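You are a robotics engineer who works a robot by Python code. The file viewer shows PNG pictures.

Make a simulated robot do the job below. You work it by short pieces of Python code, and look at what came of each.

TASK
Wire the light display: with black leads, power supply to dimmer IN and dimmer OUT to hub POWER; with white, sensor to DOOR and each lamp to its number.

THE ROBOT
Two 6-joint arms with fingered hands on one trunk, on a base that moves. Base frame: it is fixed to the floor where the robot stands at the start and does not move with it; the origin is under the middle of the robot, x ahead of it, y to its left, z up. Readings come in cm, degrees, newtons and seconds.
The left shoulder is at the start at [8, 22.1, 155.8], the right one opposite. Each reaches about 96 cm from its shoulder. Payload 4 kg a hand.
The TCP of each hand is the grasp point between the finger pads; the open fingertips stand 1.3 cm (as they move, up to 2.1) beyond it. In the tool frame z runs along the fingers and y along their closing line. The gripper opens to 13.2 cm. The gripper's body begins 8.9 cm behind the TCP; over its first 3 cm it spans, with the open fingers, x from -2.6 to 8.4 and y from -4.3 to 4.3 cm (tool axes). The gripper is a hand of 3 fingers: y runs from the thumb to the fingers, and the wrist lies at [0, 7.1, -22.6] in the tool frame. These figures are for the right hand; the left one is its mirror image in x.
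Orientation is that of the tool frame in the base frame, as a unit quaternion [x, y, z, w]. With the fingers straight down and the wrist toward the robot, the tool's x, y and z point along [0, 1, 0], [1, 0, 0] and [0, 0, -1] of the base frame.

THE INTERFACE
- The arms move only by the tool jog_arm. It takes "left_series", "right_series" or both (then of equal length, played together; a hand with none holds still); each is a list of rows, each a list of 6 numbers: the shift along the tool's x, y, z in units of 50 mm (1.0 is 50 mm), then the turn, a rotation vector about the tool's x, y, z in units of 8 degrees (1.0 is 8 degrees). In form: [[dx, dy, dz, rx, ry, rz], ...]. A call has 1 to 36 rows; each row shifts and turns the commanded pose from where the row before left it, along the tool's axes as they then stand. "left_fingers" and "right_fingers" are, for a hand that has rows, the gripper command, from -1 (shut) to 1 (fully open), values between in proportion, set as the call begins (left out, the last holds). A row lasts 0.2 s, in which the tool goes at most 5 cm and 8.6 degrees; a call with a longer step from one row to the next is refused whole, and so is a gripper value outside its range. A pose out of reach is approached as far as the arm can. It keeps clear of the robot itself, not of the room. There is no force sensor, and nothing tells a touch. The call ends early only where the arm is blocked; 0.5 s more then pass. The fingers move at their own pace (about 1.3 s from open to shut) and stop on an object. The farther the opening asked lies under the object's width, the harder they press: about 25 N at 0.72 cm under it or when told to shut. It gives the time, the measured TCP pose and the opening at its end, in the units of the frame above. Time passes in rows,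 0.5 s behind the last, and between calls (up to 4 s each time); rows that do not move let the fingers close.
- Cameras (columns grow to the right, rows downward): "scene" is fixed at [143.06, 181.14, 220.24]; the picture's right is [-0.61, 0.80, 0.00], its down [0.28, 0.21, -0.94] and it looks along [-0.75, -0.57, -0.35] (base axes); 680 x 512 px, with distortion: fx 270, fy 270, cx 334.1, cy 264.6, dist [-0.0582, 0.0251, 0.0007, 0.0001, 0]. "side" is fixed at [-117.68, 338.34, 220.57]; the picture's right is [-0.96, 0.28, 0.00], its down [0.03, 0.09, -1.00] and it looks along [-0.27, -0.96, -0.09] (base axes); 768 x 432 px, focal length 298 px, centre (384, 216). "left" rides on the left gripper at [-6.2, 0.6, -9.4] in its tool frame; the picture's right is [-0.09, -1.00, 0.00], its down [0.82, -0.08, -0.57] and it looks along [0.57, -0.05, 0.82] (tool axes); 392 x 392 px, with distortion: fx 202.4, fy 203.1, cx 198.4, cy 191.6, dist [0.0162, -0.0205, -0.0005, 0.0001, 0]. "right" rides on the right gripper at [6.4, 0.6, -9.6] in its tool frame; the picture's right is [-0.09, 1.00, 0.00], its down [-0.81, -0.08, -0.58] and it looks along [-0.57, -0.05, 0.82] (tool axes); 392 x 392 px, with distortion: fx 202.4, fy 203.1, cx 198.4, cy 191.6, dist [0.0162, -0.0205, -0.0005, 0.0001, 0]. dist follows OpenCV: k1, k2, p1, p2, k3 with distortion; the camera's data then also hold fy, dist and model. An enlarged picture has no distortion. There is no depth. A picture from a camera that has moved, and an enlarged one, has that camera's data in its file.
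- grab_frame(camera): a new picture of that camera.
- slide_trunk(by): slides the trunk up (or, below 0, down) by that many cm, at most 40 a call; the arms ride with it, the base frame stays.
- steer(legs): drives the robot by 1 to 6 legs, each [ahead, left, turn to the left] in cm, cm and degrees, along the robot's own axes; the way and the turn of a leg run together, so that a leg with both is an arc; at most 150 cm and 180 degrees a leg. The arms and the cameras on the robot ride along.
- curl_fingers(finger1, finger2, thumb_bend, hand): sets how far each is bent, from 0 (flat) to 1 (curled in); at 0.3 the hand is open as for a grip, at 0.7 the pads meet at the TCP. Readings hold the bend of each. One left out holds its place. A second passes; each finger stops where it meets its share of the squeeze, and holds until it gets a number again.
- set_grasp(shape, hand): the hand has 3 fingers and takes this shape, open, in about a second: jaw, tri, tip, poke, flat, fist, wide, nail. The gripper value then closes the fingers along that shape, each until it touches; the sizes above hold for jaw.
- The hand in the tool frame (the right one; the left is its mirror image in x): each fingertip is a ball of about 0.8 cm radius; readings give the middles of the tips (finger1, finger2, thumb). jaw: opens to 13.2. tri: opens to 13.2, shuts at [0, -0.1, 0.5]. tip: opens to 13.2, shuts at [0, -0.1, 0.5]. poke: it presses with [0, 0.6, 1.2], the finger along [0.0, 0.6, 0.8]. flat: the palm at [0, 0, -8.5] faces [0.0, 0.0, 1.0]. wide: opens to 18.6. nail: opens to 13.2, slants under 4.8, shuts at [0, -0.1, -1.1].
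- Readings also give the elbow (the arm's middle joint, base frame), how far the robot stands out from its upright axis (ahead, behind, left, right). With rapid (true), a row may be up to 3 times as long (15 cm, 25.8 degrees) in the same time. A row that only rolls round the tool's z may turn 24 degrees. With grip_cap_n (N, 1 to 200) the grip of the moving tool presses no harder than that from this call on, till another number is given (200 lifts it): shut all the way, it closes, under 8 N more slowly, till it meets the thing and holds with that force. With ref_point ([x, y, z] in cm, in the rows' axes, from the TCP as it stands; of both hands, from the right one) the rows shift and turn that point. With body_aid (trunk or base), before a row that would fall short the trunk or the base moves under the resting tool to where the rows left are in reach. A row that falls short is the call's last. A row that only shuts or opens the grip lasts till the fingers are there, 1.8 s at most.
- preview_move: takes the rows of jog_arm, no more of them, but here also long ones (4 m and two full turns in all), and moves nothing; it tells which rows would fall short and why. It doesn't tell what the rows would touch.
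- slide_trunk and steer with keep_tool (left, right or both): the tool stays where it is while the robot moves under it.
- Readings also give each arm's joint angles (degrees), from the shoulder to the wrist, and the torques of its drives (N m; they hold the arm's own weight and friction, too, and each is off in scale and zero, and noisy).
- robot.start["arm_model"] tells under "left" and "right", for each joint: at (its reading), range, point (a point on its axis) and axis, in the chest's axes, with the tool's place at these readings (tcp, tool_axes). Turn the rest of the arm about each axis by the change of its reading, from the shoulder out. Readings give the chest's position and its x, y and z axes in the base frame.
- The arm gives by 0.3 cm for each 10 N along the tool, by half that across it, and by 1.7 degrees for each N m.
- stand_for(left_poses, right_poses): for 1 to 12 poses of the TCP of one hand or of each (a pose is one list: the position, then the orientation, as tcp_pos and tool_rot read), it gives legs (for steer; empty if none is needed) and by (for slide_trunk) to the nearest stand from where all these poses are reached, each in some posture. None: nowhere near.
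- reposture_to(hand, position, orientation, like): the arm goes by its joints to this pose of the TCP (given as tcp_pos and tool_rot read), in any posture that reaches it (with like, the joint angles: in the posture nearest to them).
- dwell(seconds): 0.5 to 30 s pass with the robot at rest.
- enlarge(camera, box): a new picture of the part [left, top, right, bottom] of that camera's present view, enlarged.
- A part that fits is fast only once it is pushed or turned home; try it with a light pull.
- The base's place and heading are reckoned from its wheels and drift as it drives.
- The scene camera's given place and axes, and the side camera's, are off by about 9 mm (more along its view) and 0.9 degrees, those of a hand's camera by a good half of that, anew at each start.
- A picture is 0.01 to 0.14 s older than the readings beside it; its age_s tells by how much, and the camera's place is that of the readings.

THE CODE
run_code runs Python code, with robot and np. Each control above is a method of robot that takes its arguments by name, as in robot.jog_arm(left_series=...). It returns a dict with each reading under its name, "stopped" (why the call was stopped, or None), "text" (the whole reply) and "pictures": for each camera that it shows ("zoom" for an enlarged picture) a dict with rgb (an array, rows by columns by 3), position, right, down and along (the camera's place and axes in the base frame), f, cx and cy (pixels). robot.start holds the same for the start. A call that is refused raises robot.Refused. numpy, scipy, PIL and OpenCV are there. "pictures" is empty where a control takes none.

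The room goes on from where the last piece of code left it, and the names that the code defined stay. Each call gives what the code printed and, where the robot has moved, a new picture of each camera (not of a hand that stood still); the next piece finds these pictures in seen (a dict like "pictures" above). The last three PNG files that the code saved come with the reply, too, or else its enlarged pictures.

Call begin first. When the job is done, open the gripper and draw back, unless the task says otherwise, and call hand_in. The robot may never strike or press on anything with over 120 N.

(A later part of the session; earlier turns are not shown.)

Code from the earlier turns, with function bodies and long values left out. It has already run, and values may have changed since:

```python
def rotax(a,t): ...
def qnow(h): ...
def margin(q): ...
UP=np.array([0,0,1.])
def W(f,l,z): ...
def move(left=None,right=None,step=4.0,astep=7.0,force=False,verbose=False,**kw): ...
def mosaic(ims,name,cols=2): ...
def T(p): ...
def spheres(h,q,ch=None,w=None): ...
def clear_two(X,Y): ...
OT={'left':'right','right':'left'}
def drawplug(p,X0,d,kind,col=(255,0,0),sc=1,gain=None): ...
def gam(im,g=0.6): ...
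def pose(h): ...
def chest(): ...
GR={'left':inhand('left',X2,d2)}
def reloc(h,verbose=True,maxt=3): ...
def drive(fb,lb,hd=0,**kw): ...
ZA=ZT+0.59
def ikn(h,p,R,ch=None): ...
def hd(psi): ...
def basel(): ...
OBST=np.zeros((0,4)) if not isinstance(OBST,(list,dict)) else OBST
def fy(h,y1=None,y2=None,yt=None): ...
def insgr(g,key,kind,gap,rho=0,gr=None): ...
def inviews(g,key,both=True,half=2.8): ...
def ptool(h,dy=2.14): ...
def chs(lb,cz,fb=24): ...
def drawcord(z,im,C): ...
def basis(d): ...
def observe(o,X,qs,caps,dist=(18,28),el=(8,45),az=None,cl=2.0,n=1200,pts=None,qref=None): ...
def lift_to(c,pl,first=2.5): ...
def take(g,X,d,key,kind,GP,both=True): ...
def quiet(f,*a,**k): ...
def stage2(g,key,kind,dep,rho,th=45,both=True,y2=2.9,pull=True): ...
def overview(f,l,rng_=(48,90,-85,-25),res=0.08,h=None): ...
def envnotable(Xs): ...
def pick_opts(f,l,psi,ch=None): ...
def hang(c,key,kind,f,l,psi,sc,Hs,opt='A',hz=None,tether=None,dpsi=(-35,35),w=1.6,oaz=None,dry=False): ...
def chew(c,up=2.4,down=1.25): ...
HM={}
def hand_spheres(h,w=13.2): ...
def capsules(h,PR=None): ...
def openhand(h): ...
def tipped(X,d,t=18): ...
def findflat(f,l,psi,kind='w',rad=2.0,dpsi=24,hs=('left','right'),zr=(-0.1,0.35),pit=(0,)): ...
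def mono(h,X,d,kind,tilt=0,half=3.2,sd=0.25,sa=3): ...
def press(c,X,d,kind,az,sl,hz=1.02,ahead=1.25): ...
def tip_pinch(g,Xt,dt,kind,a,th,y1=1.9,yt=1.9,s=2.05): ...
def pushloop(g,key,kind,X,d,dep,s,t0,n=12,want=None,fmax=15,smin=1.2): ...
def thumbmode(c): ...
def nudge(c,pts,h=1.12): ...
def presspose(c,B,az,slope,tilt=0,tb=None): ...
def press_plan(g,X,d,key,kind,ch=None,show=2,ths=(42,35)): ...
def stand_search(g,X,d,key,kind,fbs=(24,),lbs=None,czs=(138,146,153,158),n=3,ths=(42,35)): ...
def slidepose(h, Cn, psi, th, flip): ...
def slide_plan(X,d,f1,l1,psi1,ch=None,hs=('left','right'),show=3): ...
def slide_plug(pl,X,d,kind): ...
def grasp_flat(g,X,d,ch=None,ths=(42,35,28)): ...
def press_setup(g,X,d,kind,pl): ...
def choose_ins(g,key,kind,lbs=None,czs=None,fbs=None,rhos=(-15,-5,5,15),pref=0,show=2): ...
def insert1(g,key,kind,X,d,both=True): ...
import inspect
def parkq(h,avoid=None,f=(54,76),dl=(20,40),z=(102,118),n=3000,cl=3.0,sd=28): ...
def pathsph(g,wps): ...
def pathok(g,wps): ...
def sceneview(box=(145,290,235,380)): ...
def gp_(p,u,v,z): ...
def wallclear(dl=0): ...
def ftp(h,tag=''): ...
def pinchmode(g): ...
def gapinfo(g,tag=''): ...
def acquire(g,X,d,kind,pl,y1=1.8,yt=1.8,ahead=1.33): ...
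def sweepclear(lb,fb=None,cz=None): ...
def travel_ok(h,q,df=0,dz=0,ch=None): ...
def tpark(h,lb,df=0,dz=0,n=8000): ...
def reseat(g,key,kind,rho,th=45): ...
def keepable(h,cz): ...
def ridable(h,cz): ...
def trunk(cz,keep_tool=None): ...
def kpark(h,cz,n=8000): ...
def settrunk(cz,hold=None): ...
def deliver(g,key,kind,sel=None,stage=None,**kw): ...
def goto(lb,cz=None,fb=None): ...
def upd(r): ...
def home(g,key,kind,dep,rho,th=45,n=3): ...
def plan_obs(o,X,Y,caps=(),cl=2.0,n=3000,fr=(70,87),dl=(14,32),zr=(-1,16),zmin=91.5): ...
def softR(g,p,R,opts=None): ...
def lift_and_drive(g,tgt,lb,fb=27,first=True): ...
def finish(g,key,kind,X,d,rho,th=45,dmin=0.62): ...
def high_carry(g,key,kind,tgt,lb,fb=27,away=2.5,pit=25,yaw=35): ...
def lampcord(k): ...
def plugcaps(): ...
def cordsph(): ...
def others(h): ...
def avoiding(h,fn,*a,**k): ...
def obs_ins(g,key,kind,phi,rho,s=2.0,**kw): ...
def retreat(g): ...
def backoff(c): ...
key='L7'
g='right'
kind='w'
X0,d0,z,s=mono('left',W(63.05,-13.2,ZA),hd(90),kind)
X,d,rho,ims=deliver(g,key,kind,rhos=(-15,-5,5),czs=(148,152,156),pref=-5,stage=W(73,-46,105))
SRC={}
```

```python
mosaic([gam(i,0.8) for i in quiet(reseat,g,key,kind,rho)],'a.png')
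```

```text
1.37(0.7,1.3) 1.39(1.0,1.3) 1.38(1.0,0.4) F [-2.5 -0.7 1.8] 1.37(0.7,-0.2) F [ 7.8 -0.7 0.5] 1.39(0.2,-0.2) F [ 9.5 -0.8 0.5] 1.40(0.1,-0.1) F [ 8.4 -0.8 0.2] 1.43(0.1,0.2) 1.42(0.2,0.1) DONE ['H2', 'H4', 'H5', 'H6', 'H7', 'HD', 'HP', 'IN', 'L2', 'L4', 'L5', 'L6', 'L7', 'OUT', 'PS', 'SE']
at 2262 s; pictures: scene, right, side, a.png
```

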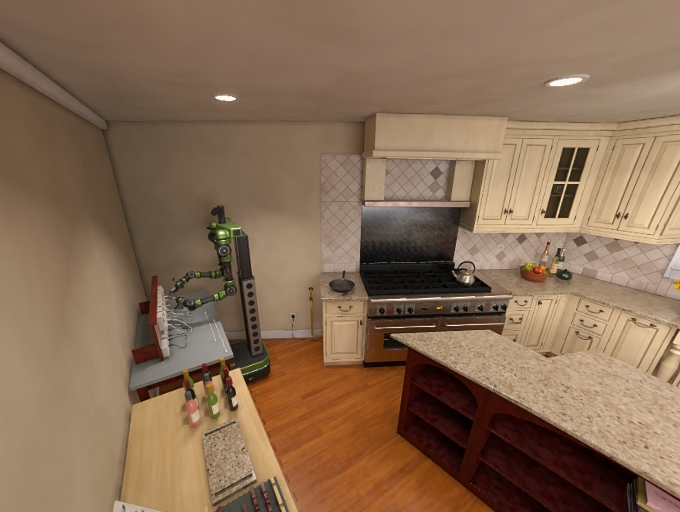

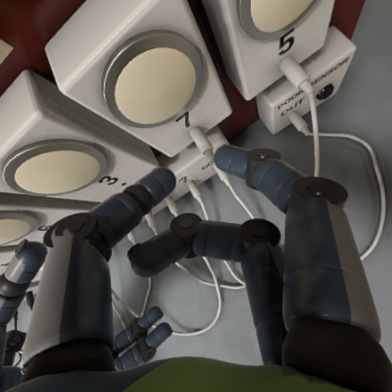

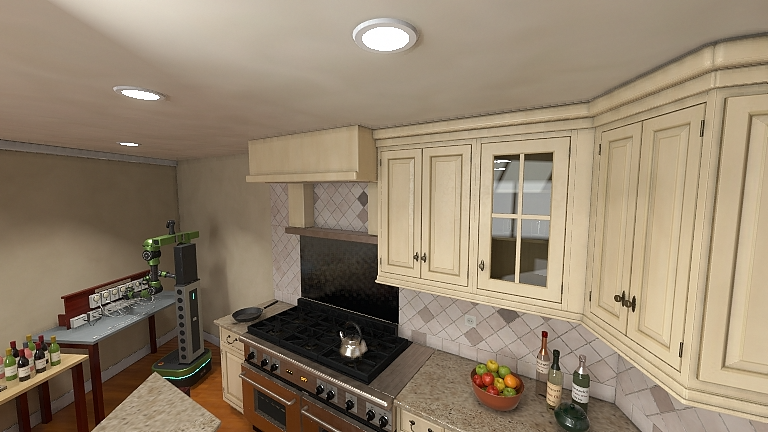

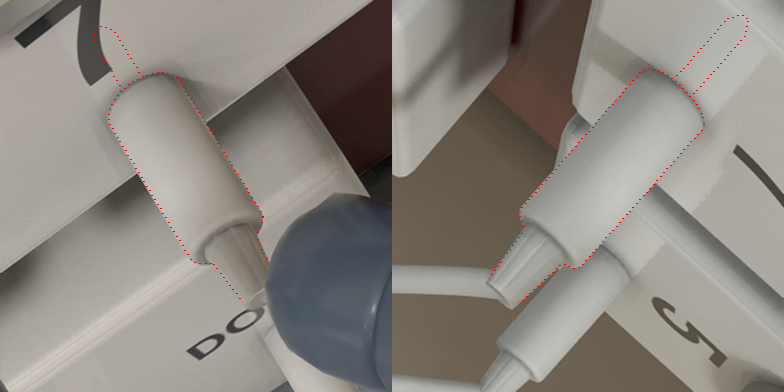

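```python
retreat(g); goto(basel(),156)
key='H3'; g='left'; c='right'; kind='w'
im2=avoiding('right',overview,60,-35,(46,90,-70,0),0.08,h='right')
X0,d0,z,s=mono('right',W(57.3,-36.4,ZA),hd(-90),kind)
out=stand_search(g,X0,d0,key,kind,fbs=(21,24,27),lbs=(-37,-30,-24),czs=(156,158),n=5)
mosaic([im2],'a.png')
```

```text
Traceback (most recent call last):
  File "code279", line 4, in <module>
    im2=avoiding('right',overview,60,-35,(46,90,-70,0),0.08,h='right')
TypeError: avoiding() got multiple values for argument 'h'
at 2267 s; pictures: scene, right, left, side
```

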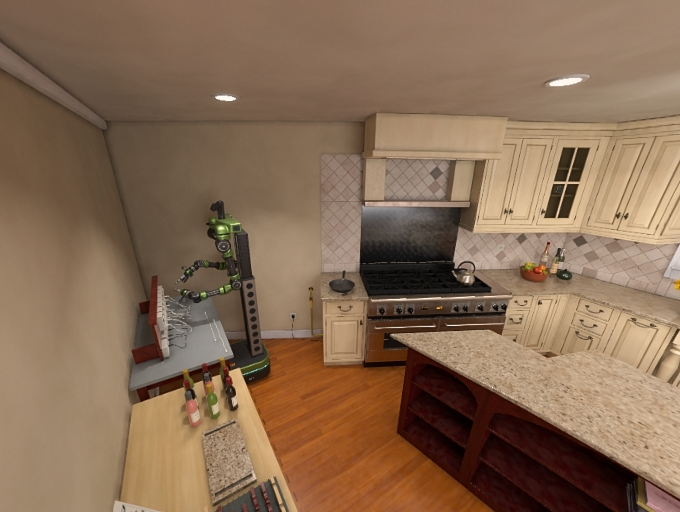

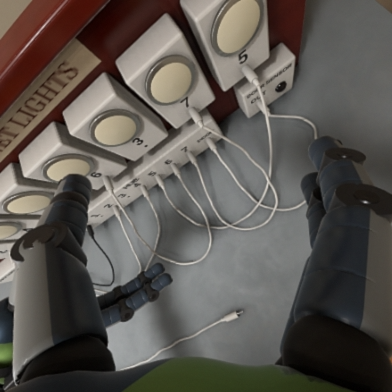

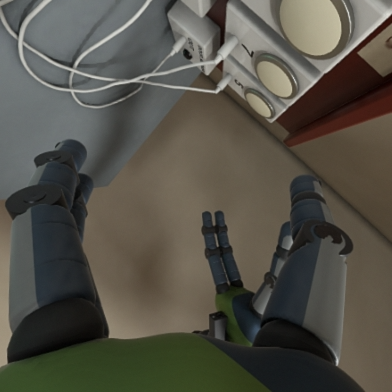

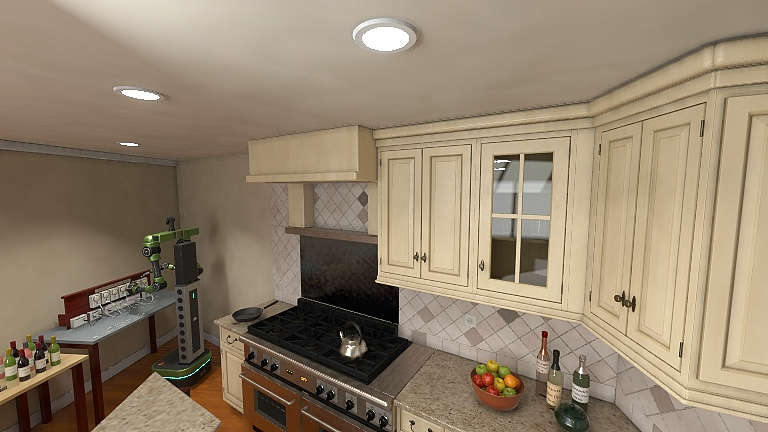

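```python
key='H3'; g='left'; c='right'; kind='w'
X0,d0,z,s=mono('right',W(57.3,-36.4,ZA),hd(-90),kind)
out=stand_search(g,X0,d0,key,kind,fbs=(21,24,27),lbs=(-37,-30,-24),czs=(156,158),n=5)
HM0=dict(HM); GR0=dict(GR); e1,u,e3,PC=ptool(g); dd=np.cos(np.radians(43))*e1+np.sin(np.radians(43))*e3; GR[g]=(PC+2.0*dd,dd); HM[g]='pinchc'
def lampsph(keys):
    out=[]
    for k in keys:
        a,b,c_=lampcord(k); out+=[np.r_[a+(b-a)*t,0.2] for t in np.linspace(0,1,8)]+[np.r_[b+(c_-b)*t,0.2] for t in (0.25,0.5,0.75,1)]
    return np.array(out)
for k_,lb in (('H3',-36),('H1',-28)):
  for rho in (-15,-5,5,15,25,35):
    ch=chs(lb,138,27); q1=ikn(g,*insgr(g,k_,'w',-0.9,rho),ch)
    if q1 is None: continue
    Xs=spheres(g,q1,ch,2.0); print(k_,rho,q1.round(0),'plugs %.1f L6 %.1f L4 %.1f'%(clear_two(Xs,np.array(OBST)),clear_two(Xs,lampsph(['L6'])),clear_two(Xs,lampsph(['L4']))))
HM.clear(); HM.update(HM0); GR.clear(); GR.update(GR0)
mosaic([drawplug(z,X0,d0,kind)],'a.png')
```

```text
right mono [ 57.38 -36.06  85.55] [-91.51   0.  ] 0.73
left grasp stands 18 with press 18
 14.3 (27, -30, 158) th 42 [-25.  -7.  78.  50. -91.  37.] | az 43 sl 52 [ 13. -16.  83.  48. -92.   9.] two 2.9 env 2.1 arm 11.8 cross 36
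 13.9 (24, -30, 158) th 42 [-23.  -3.  74.  50. -93.  36.] | az 43 sl 52 [ 11. -12.  80.  49. -91.  10.] two 2.9 env 2.1 arm 11.8 cross 36
 13.7 (27, -37, 158) th 42 [ -12.  -10.   82.   45. -100.   29.] | az 58 sl 52 [ -5.  -9.  77.  49. -90.  12.] two 3.1 env 2.1 arm 11.0 cross 36
 13.7 (27, -30, 156) th 42 [-25.  -8.  83.  50. -93.  40.] | az 43 sl 52 [ 13. -17.  88.  48. -94.  12.] two 2.9 env 2.1 arm 11.8 cross 36
 13.6 (21, -30, 158) th 42 [-21.   2.  69.  49. -94.  34.] | az 43 sl 52 [ 10.  -7.  76.  49. -90.  11.] two 2.9 env 2.1 arm 11.8 cross 36
H3 -15 [-19.  -4. 108.  10. -44. 113.] plugs 0.0 L6 -0.2 L4 7.8
H3 -5 [-15.  -6. 109.  23. -41. 109.] plugs 0.5 L6 -0.1 L4 7.2
H3 5 [-11.  -7. 108.  38. -38. 103.] plugs 0.4 L6 -0.0 L4 6.8
H3 15 [ -7.  -7. 107.  54. -37.  97.] plugs 0.4 L6 0.9 L4 6.2
H3 25 [ -3.  -8. 105.  70. -37.  90.] plugs 0.7 L6 2.0 L4 4.2
H3 35 [ -0.  -8. 101.  85. -39.  83.] plugs 1.1 L6 2.6 L4 2.4
H1 -15 [-18.  -5. 108.  12. -44. 111.] plugs 0.0 L6 6.7 L4 0.7
H1 -5 [-14.  -6. 109.  25. -41. 107.] plugs 0.7 L6 7.6 L4 -0.2
H1 5 [ -9.  -7. 108.  40. -39. 102.] plugs 0.7 L6 8.2 L4 -0.5
H1 15 [ -6.  -8. 107.  55. -38.  95.] plugs 0.7 L6 8.9 L4 -0.5
H1 25 [ -2.  -8. 105.  71. -39.  89.] plugs 1.0 L6 9.8 L4 -0.2
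H1 35 [  1.  -8. 101.  85. -40.  83.] plugs 1.4 L6 10.8 L4 -0.3
at 2267 s; pictures: a.png
```

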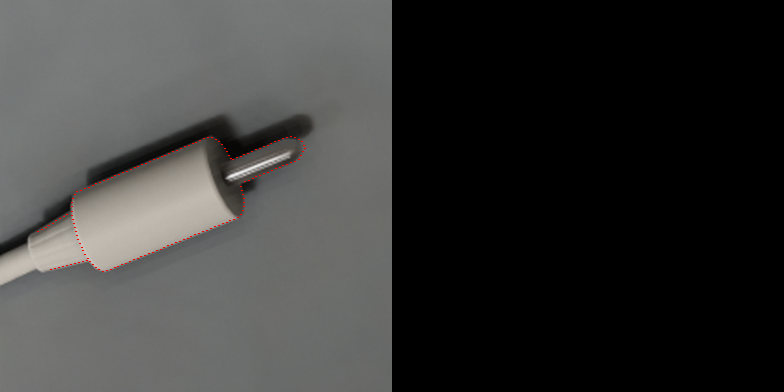

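```python
goto(-30,158,27)
PL=press_plan(g,X0,d0,key,kind)
X,d,ims=acquire(g,X0,d0,kind,PL[0])
mosaic(ims,'a.png')
```

```text
stand (array([ 27.02, -29.5 , 158.24]), np.float64(-0.8373737182620733))
left th 42 [-26.  -7.  77.  50. -90.  37.] | press az 43 slope 52 [ 13. -16.  82.  48. -92.   8.] two 2.9 env 2.1 arm 11.8 cross 36
left th 42 [-26.  -7.  77.  50. -90.  37.] | press az 28 slope 52 [ 15. -23.  87.  53. -81.  14.] two 2.6 env 2.1 arm 12.3 cross 36
left mono [ 57.42 -36.12  85.55] [-91.27   0.  ] 0.8
right mono [ 57.48 -36.08  85.55] [-91.42   0.  ] 0.75
right mono [ 57.43 -36.02  85.55] [-91.46   0.  ] 0.75
press F [ 0.4  0.4 -2.3] ball h 1.07
left mono [ 57.56 -36.13  85.51] [-91.62 -18.  ] 0.79
tilt -17 s 0.76
left mono [ 57.75 -36.18  85.51] [-97.76 -17.96] 0.78
ball h [1.15 1.23]
gap 2.47
shut y1 1.30 yt -0.87 gap 2.47
lifted y1 1.23 yt -0.83 gap 2.42
again y1 1.23 yt -0.83 gap 2.45
held [-1.93 -0.73  1.72] [-0.53 -0.44  0.72] 0.58 [np.float64(0.58), np.float64(0.58), np.float64(0.58), np.float64(0.58), np.float64(0.57)] [-5.5  -3.07  3.12 -2.04  1.08 -0.5  -2.02 -1.34 -0.11]
s [5.5  2.04 2.02] r [4.38 1.19 1.35] out -0.32 theta 47 skew -1 gap 2.45
end y1 1.30 yt -0.83 gap 2.47
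at 2301 s; pictures: scene, right, left, side, a.png
```

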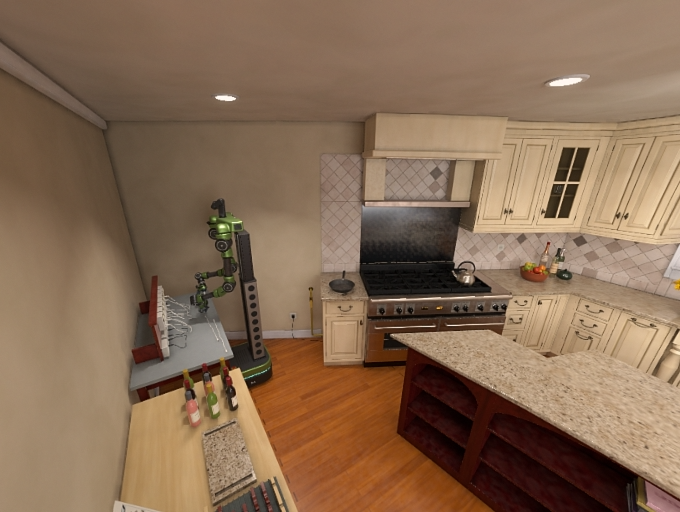

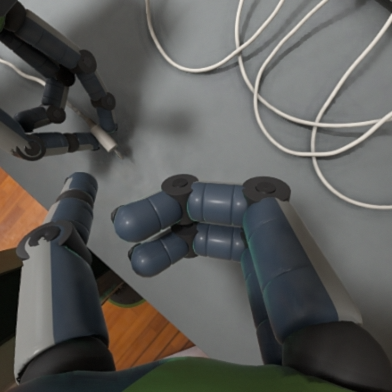

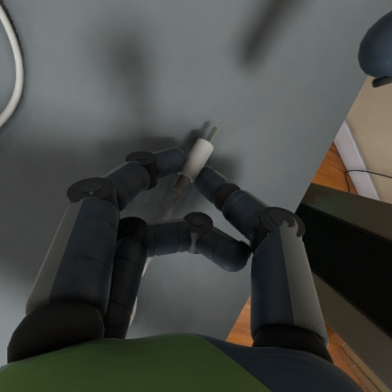

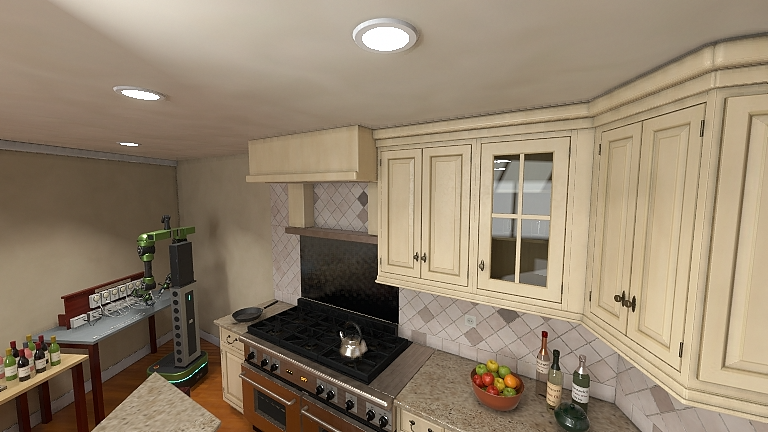

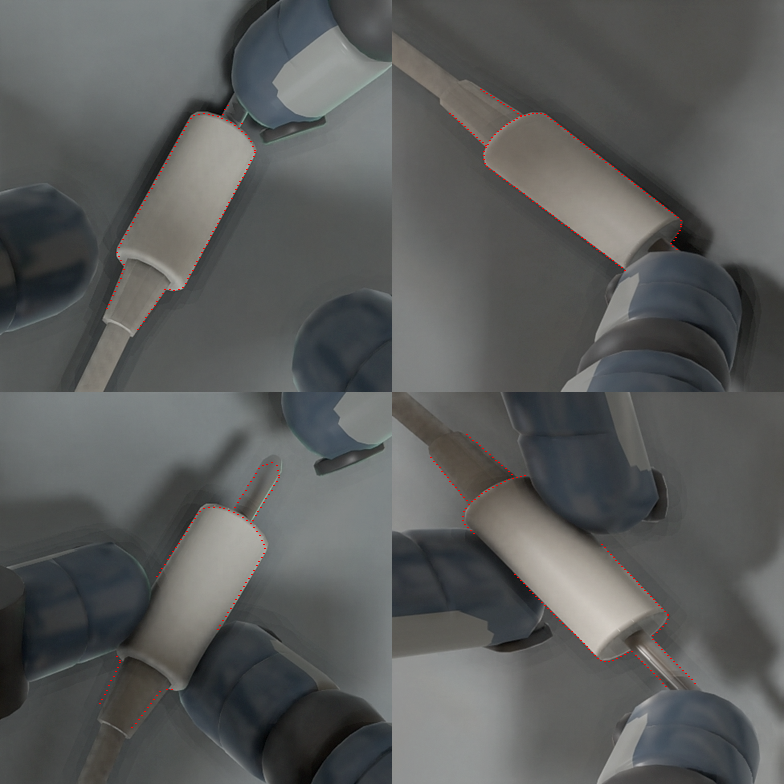

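```python
def dragto(g,tgt):
    c=OT[g]; P,R=pose(g); p1=P+3*UP; wps=[(p1,softR(g,p1,R)),(tgt,softR(g,tgt,R))]
    avoiding(c,parkq,c,np.vstack(pathsph(g,wps)),f=(56,74),dl=(14,38),z=(103,122),n=10000); openhand(c)
    w=pathok(g,wps); print('path',w); assert w>1
    move(**{g:wps},step=2,astep=5); gapinfo(g)
dragto(g,W(63,-48,95))
CI=choose_ins(g,key,kind,lbs=(basel(),-36,-42),rhos=(25,30,35),czs=(133,138,143,148),pref=28,show=6)
mosaic([sceneview()],'a.png')
```

```text
path 2.991133574871534
 y1 1.30 yt -0.83 gap 2.47
ins fb 27 lb -30 cz 148 rho 35 [-15.  -5.  81. 128. -22.  37.] plugs 1.2 env 5.1
ins fb 27 lb -36 cz 148 rho 35 [ -5.  -7.  83. 115. -30.  48.] plugs 1.2 env 5.2
ins fb 27 lb -36 cz 148 rho 30 [ -7.  -7.  84. 109. -27.  50.] plugs 1.1 env 5.3
ins fb 27 lb -42 cz 148 rho 35 [  6.  -7.  83. 107. -40.  55.] plugs 1.2 env 5.1
ins fb 27 lb -42 cz 148 rho 30 [  4.  -7.  85. 102. -37.  55.] plugs 1.1 env 5.0
ins fb 27 lb -36 cz 143 rho 35 [ -5.  -9.  93. 100. -28.  65.] plugs 1.2 env 5.3
at 2307 s; pictures: scene, right, left, side, a.png
```

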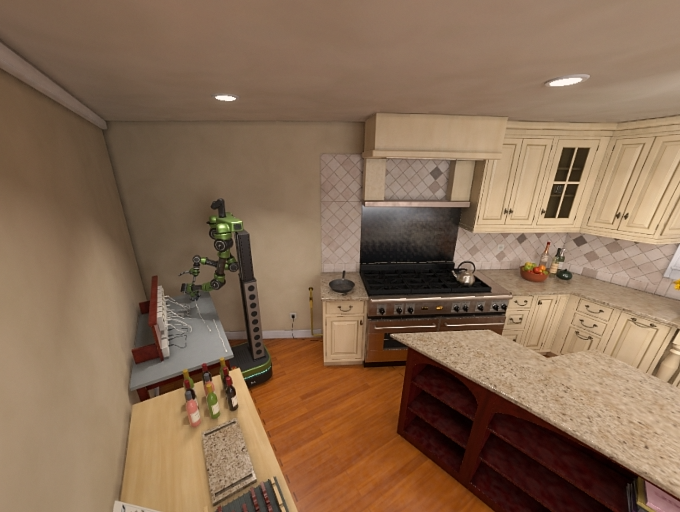

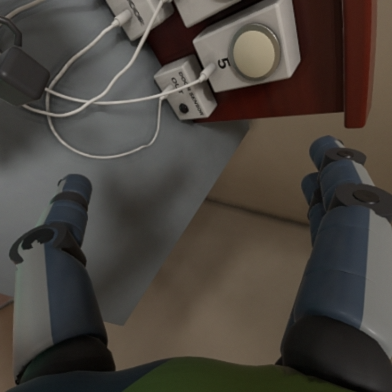

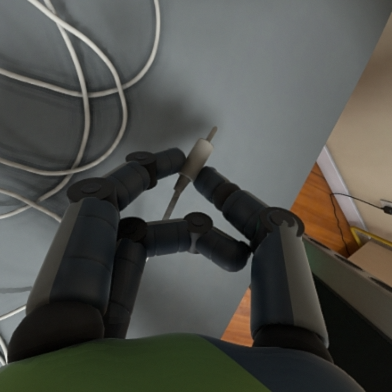

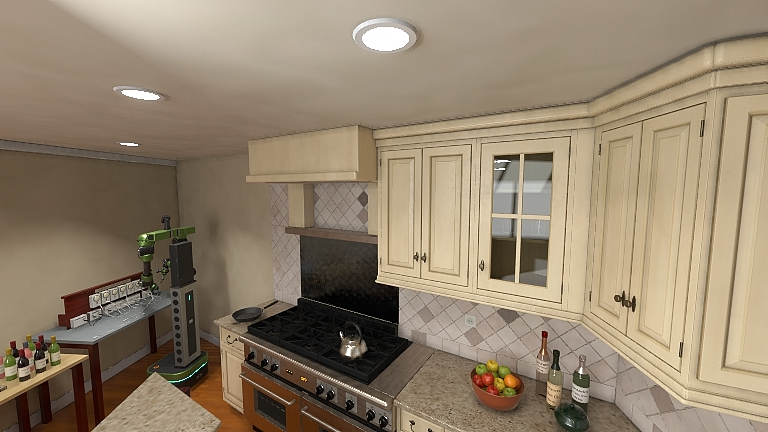

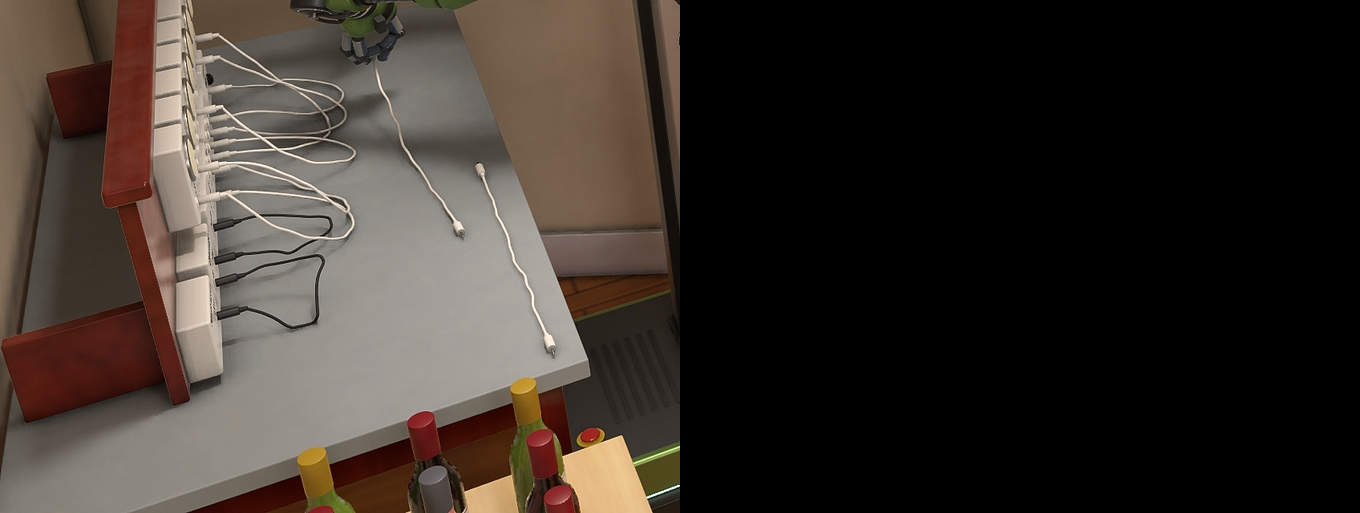

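```python
P,R=pose(g); R2=rotax(UP,np.radians(20))@R; move(**{g:[(P+2*UP,R2)]},step=2,astep=5); P,R=pose(g)
qs=[ikn(g,P,R,chs(l,T(chest()[0])[2],27)) for l in (-33,-36,-40)]; print([q.round(0) for q in qs])
if not travel_ok(c,qnow(c)) or sweepclear(-40)[c]<2.5: avoiding(c,tpark,c,-40)
print(sweepclear(-40),wallclear(-11))
assert all(margin(q)>5 for q in qs) and sweepclear(-40)[c]>2
drive(27,-40,0,keep_tool=g); gapinfo(g); print(reloc(c,verbose=False),T(pose(g)[0]))
X,d,rho,ims=deliver(g,key,kind,rhos=(28,),czs=(138,143),pref=28,stage=W(69,-23.5,99)); gapinfo(g)
mosaic(ims,'a.png')
```

```text
[array([-37.,   1.,  88.,  53., -81.,  67.]), array([-34.,  -2.,  91.,  53., -84.,  65.]), array([-28.,  -5.,  95.,  53., -89.,  62.])]
{'left': 2.8, 'right': 3.0} 31.885018062799872
stand (array([ 26.97, -39.53, 158.19]), np.float64(-0.9235705182631778))
 y1 1.30 yt -0.83 gap 2.47
True [ 63.03 -47.63  97.11]
ins fb 27 lb -39 cz 143 rho 28 [ -1.  -9.  96.  88. -31.  70.] plugs 1.0 env 5.1
ins fb 27 lb -39 cz 138 rho 28 [ -1. -10. 105.  75. -32.  86.] plugs 1.0 env 5.1
reloc True
obs 84 [array([ 78., -56., 101.]), array([ 82., -45., 104.])]
held [-2.04 -0.76  1.68] [-0.64 -0.46  0.62] 0.6 [np.float64(0.6), np.float64(0.6), np.float64(0.59)] [-5.24 -3.    3.63 -2.14  1.16 -0.37 -2.14 -1.28  0.03]
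s [5.24 2.14 2.14] r [4.71 1.22 1.28] out -0.18 theta 39 skew 0 gap 2.47
tip [-2.44 0.09 0.24] ang [5.5 6. ] s 0.58 lm [4, 8] slip [-0.02 -0. -0.03] t 2332.3 tip [-1.07 -0.04 -0.04] ang [-0.7 -0.3] s 0.54 lm [5, 8] slip [ 0.01 -0. 0.01] t 2333.4 tip [-0.43 0. 0.1 ] ang [0.4 1.5] s 0.49 lm [4, 8] slip [ 0.01 -0. 0.01] t 2334.2 tip [-0.28 -0.01 -0.03] ang [ 0.1 -0.1] s 0.48 lm [4, 8] slip [ 0. -0. 0.02] t 2335.0
 y1 1.30 yt -0.83 gap 2.47
at 2335 s; pictures: scene, right, left, side, a.png
```

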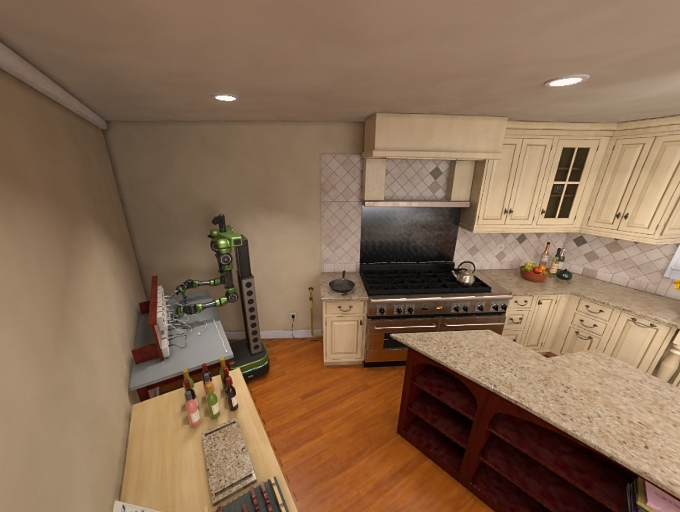

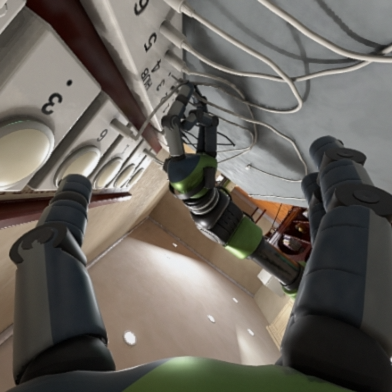

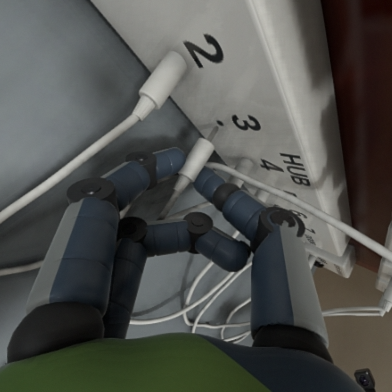

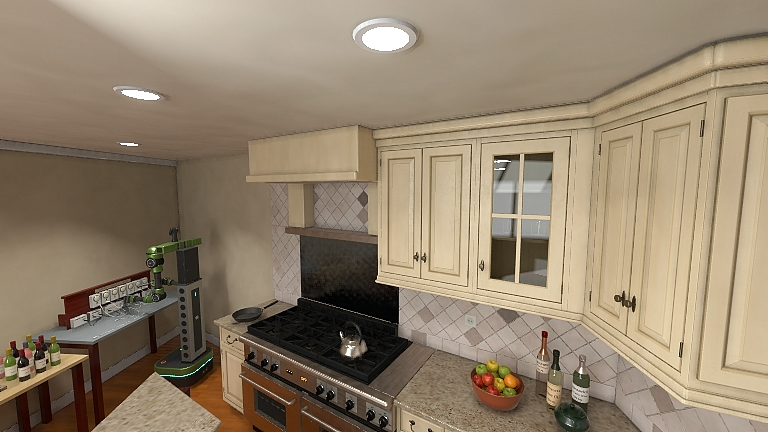

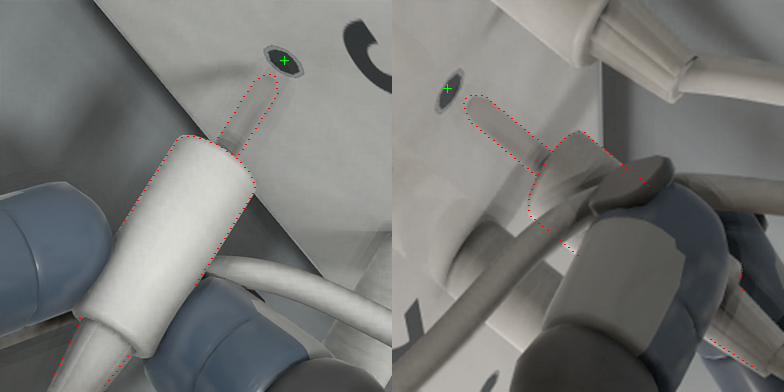

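```python
X,d,dep,vs=quiet(insert1,g,key,kind,X,d); ims=[gam(drawplug(z,X,d,kind),0.8) for z in vs]
if dep>0.62:
    fy(g,1.75,None,1.75); vs=inviews(g,key,half=3.5); ims+=[gam(z['rgb'],0.8) for z in vs]
mosaic(ims,'a.png')
```

```text
0.20(-0.1,1.1) F 1 s 2.13 0.36(0.1,0.4) F 4 s 2.04 0.73(1.4,-2.5) F 2 s 1.76 0.73(1.2,-3.2) F 6 s 1.75 0.77(0.1,-0.4) F 7 s 1.53 0.82(-1.7,-1.4) F 8 s 1.33
at 2342 s; pictures: scene, left, side, a.png
```

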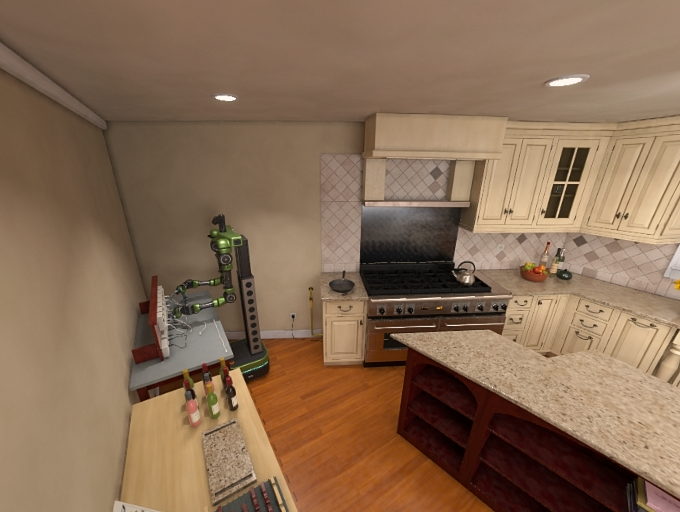

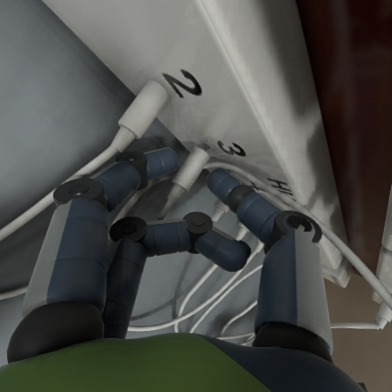

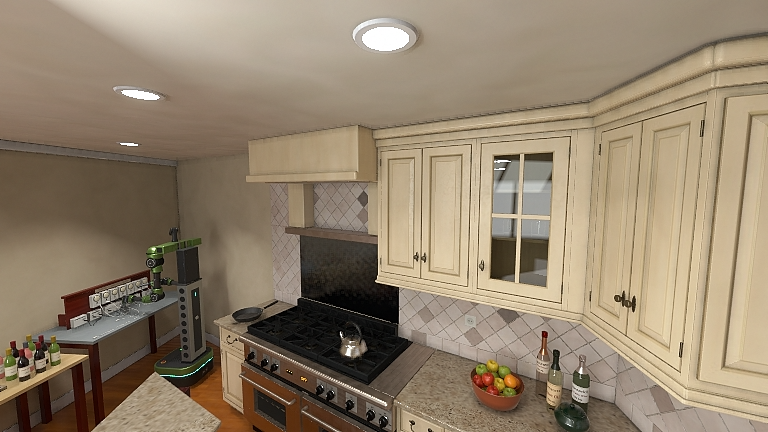

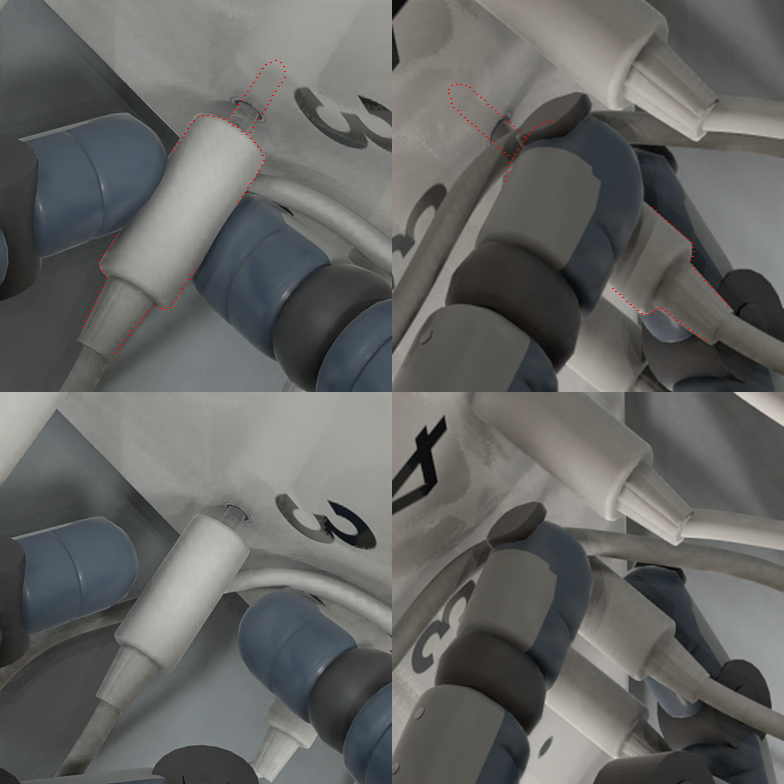

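```python
mosaic([gam(i,0.8) for i in quiet(home,g,key,kind,dep,rho)],'a.png')
```

```text
0.82(-1.3,0.9) 0.83(-0.7,0.2) 0.84(-0.8,0.8) F [1.6 0. 0.4] 0.88(-1.0,1.9) F [10. -0.9 -1.2] 1.00(-0.9,2.0) F [14.7 -1. -1.5] 1.40(-0.2,-0.4) F [14.4 -1.4 -0.9] pull 1.41(-0.1,0.5) F [-3.9 1. 0.6] 1.40(0.8,0.1) F [ 9.4 -2.2 0.4] 1.40(-0.0,0.1) F [ 4.1 -0.4 -0.7] 1.40(0.0,-0.0) 1.39(-0.1,0.1) DONE ['H2', 'H3', 'H4', 'H5', 'H6', 'H7', 'HD', 'HP', 'IN', 'L2', 'L4', 'L5', 'L6', 'L7', 'OUT', 'PS', 'SE']
at 2355 s; pictures: scene, left, side, a.png
```

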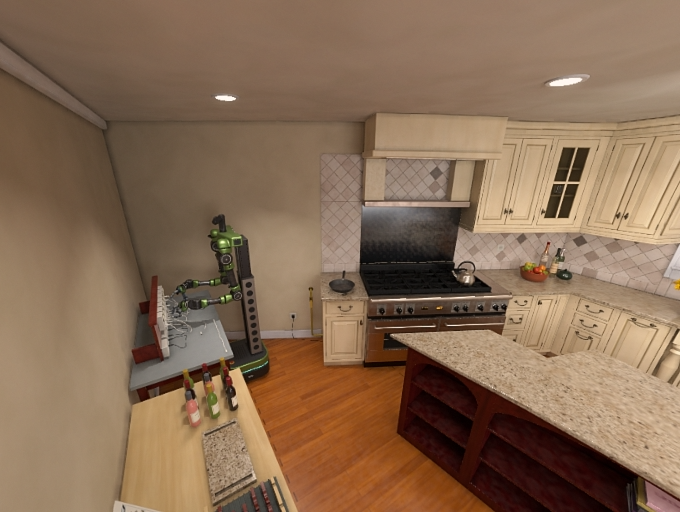

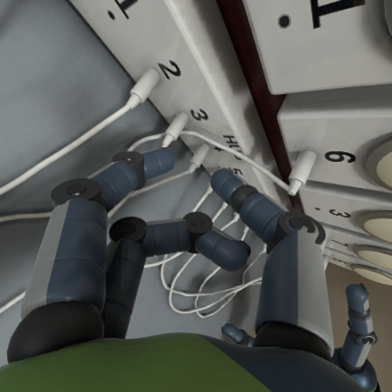

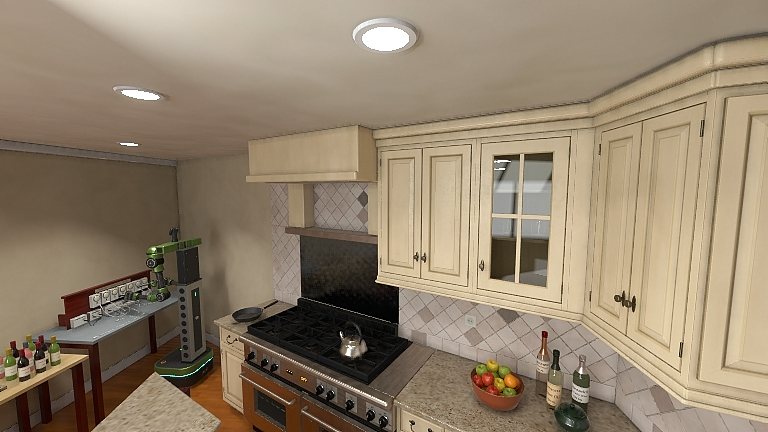

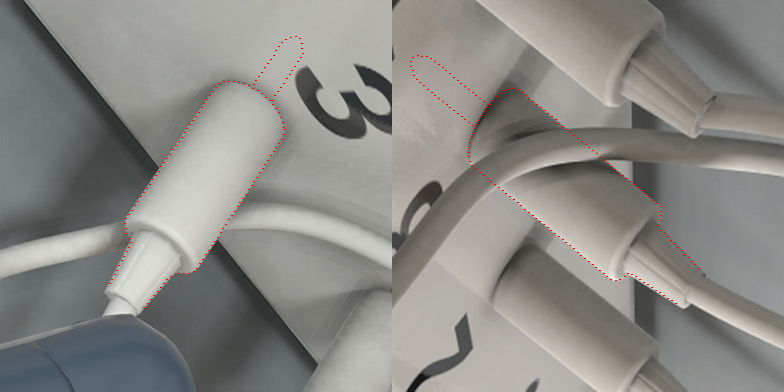

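```python
retreat(g); goto(-9,158,27)
im1=overview(60,0,(46,90,-40,36),0.085,h='left'); mosaic([im1],'a.png'); mosaic([sceneview()],'b.png')
```

```text
stand (array([ 26.99,  -8.9 , 157.89]), np.float64(-0.6525985339230084))
reloc poor right 2
at 2365 s; pictures: scene, right, left, side, a.png, b.png
```

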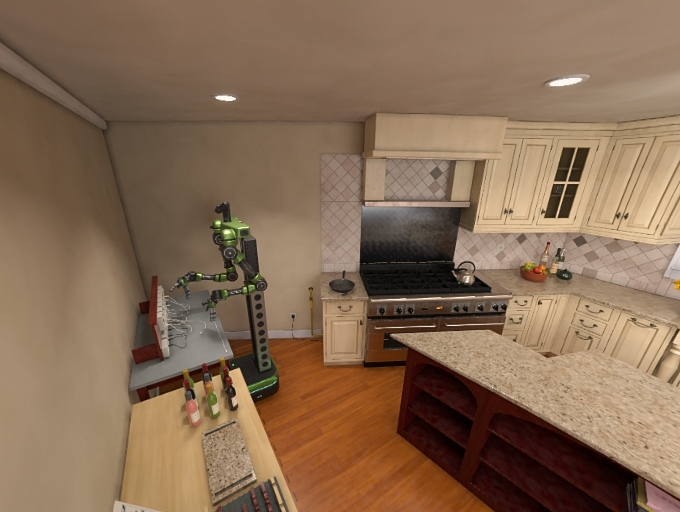

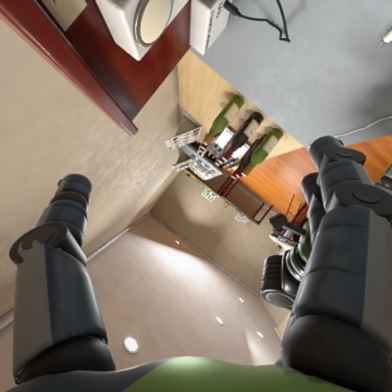

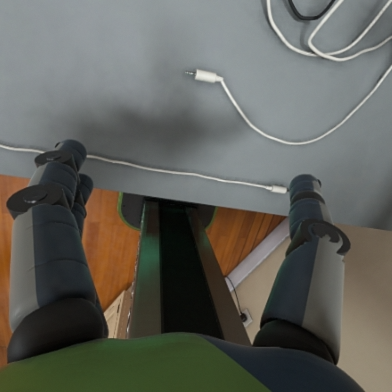

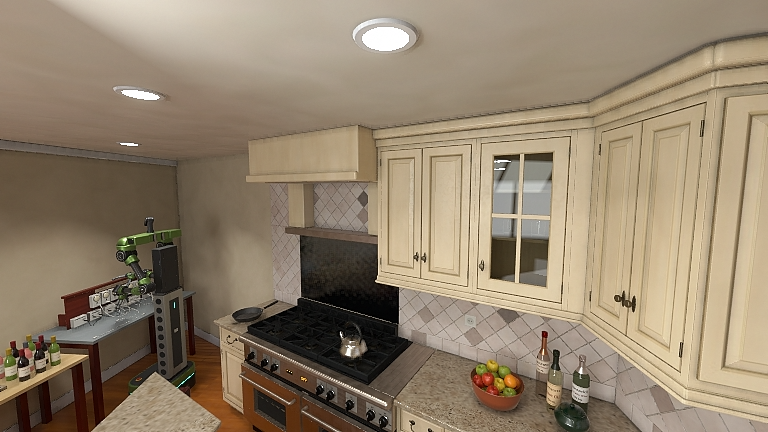

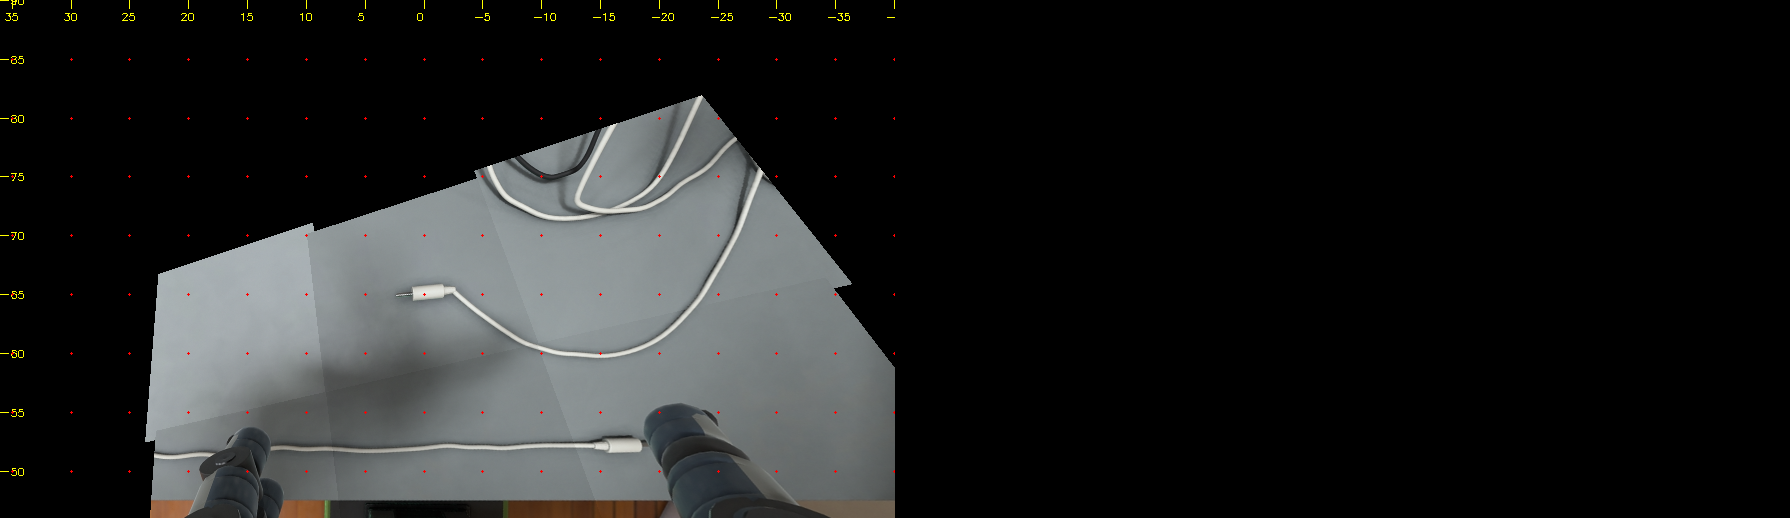

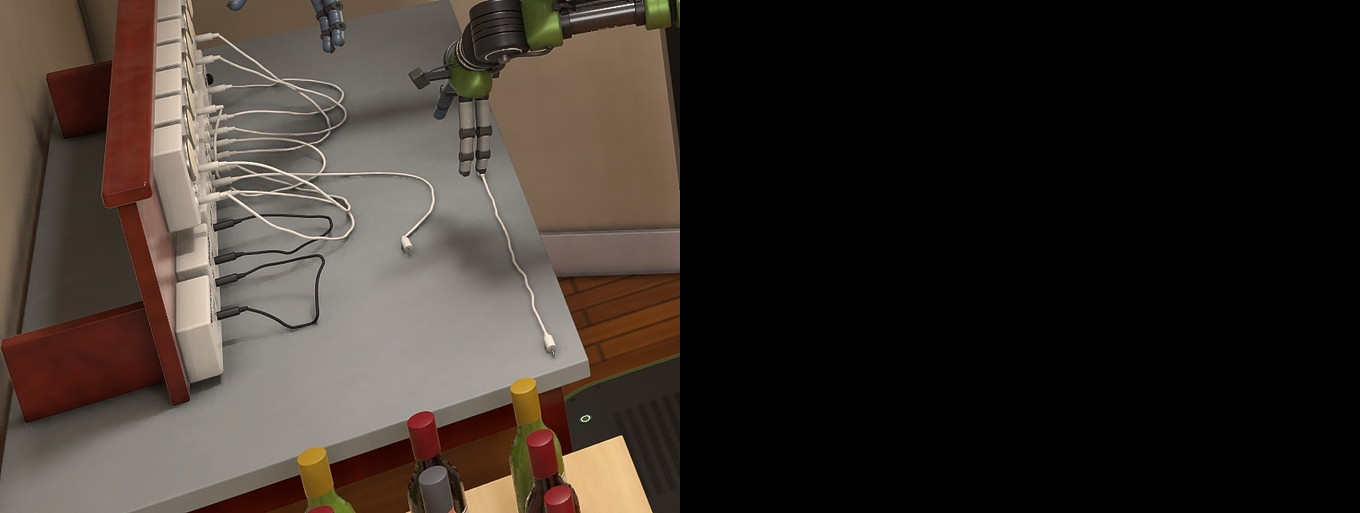

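```python
key='L3'; g='right'; c='left'; kind='w'
X0,d0,z,s=mono('left',W(65.05,1.0,ZA),hd(96),kind)
PL=press_plan(g,X0,d0,key,kind)
X,d,ims=acquire(g,X0,d0,kind,PL[0])
mosaic(ims,'a.png')
```

```text
left mono [65.03  1.05 85.55] [94.84  0.  ] 0.6
right th 42 [-27.   9.  60.  49. -92.  34.] | press az 320 slope 52 [ 19.  -7.  76.  48. -93.  10.] two 2.9 env 2.1 arm 11.8 cross 36
right th 42 [-27.   9.  60.  49. -92.  34.] | press az 335 slope 52 [ 20. -15.  83.  52. -83.  17.] two 2.6 env 2.1 arm 12.3 cross 35
right mono [64.93  1.09 85.55] [95.42  0.  ] 0.75
left mono [64.9   0.88 85.55] [95.51  0.  ] 0.74
left mono [64.86  0.93 85.55] [95.61  0.  ] 0.76
press F [ 0.4 -0.4 -1.3] ball h 1.28
right mono [64.83  1.02 85.51] [ 95.72 -18.  ] 0.77
tilt -18 s 0.79
right mono [64.88  0.96 85.51] [ 96. -18.] 0.81
ball h [1.03 1.23]
gap 2.38
shut y1 1.09 yt -1.03 gap 2.38
lifted y1 1.10 yt -1.00 gap 2.46
again y1 1.17 yt -1.03 gap 2.51
held [ 1.58 -0.79  2.  ] [ 0.5  -0.45  0.74] 0.56 [np.float64(0.56), np.float64(0.56), np.float64(0.56), np.float64(0.56), np.float64(0.49)] [-5.51  2.91  3.53 -2.05 -1.2  -0.3  -1.83  1.24  0.3 ]
s [5.51 2.05 1.83] r [4.58 1.23 1.27] out -0.00 theta 48 skew -5 gap 2.51
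end y1 1.11 yt -1.04 gap 2.44
at 2393 s; pictures: scene, right, left, side, a.png
```

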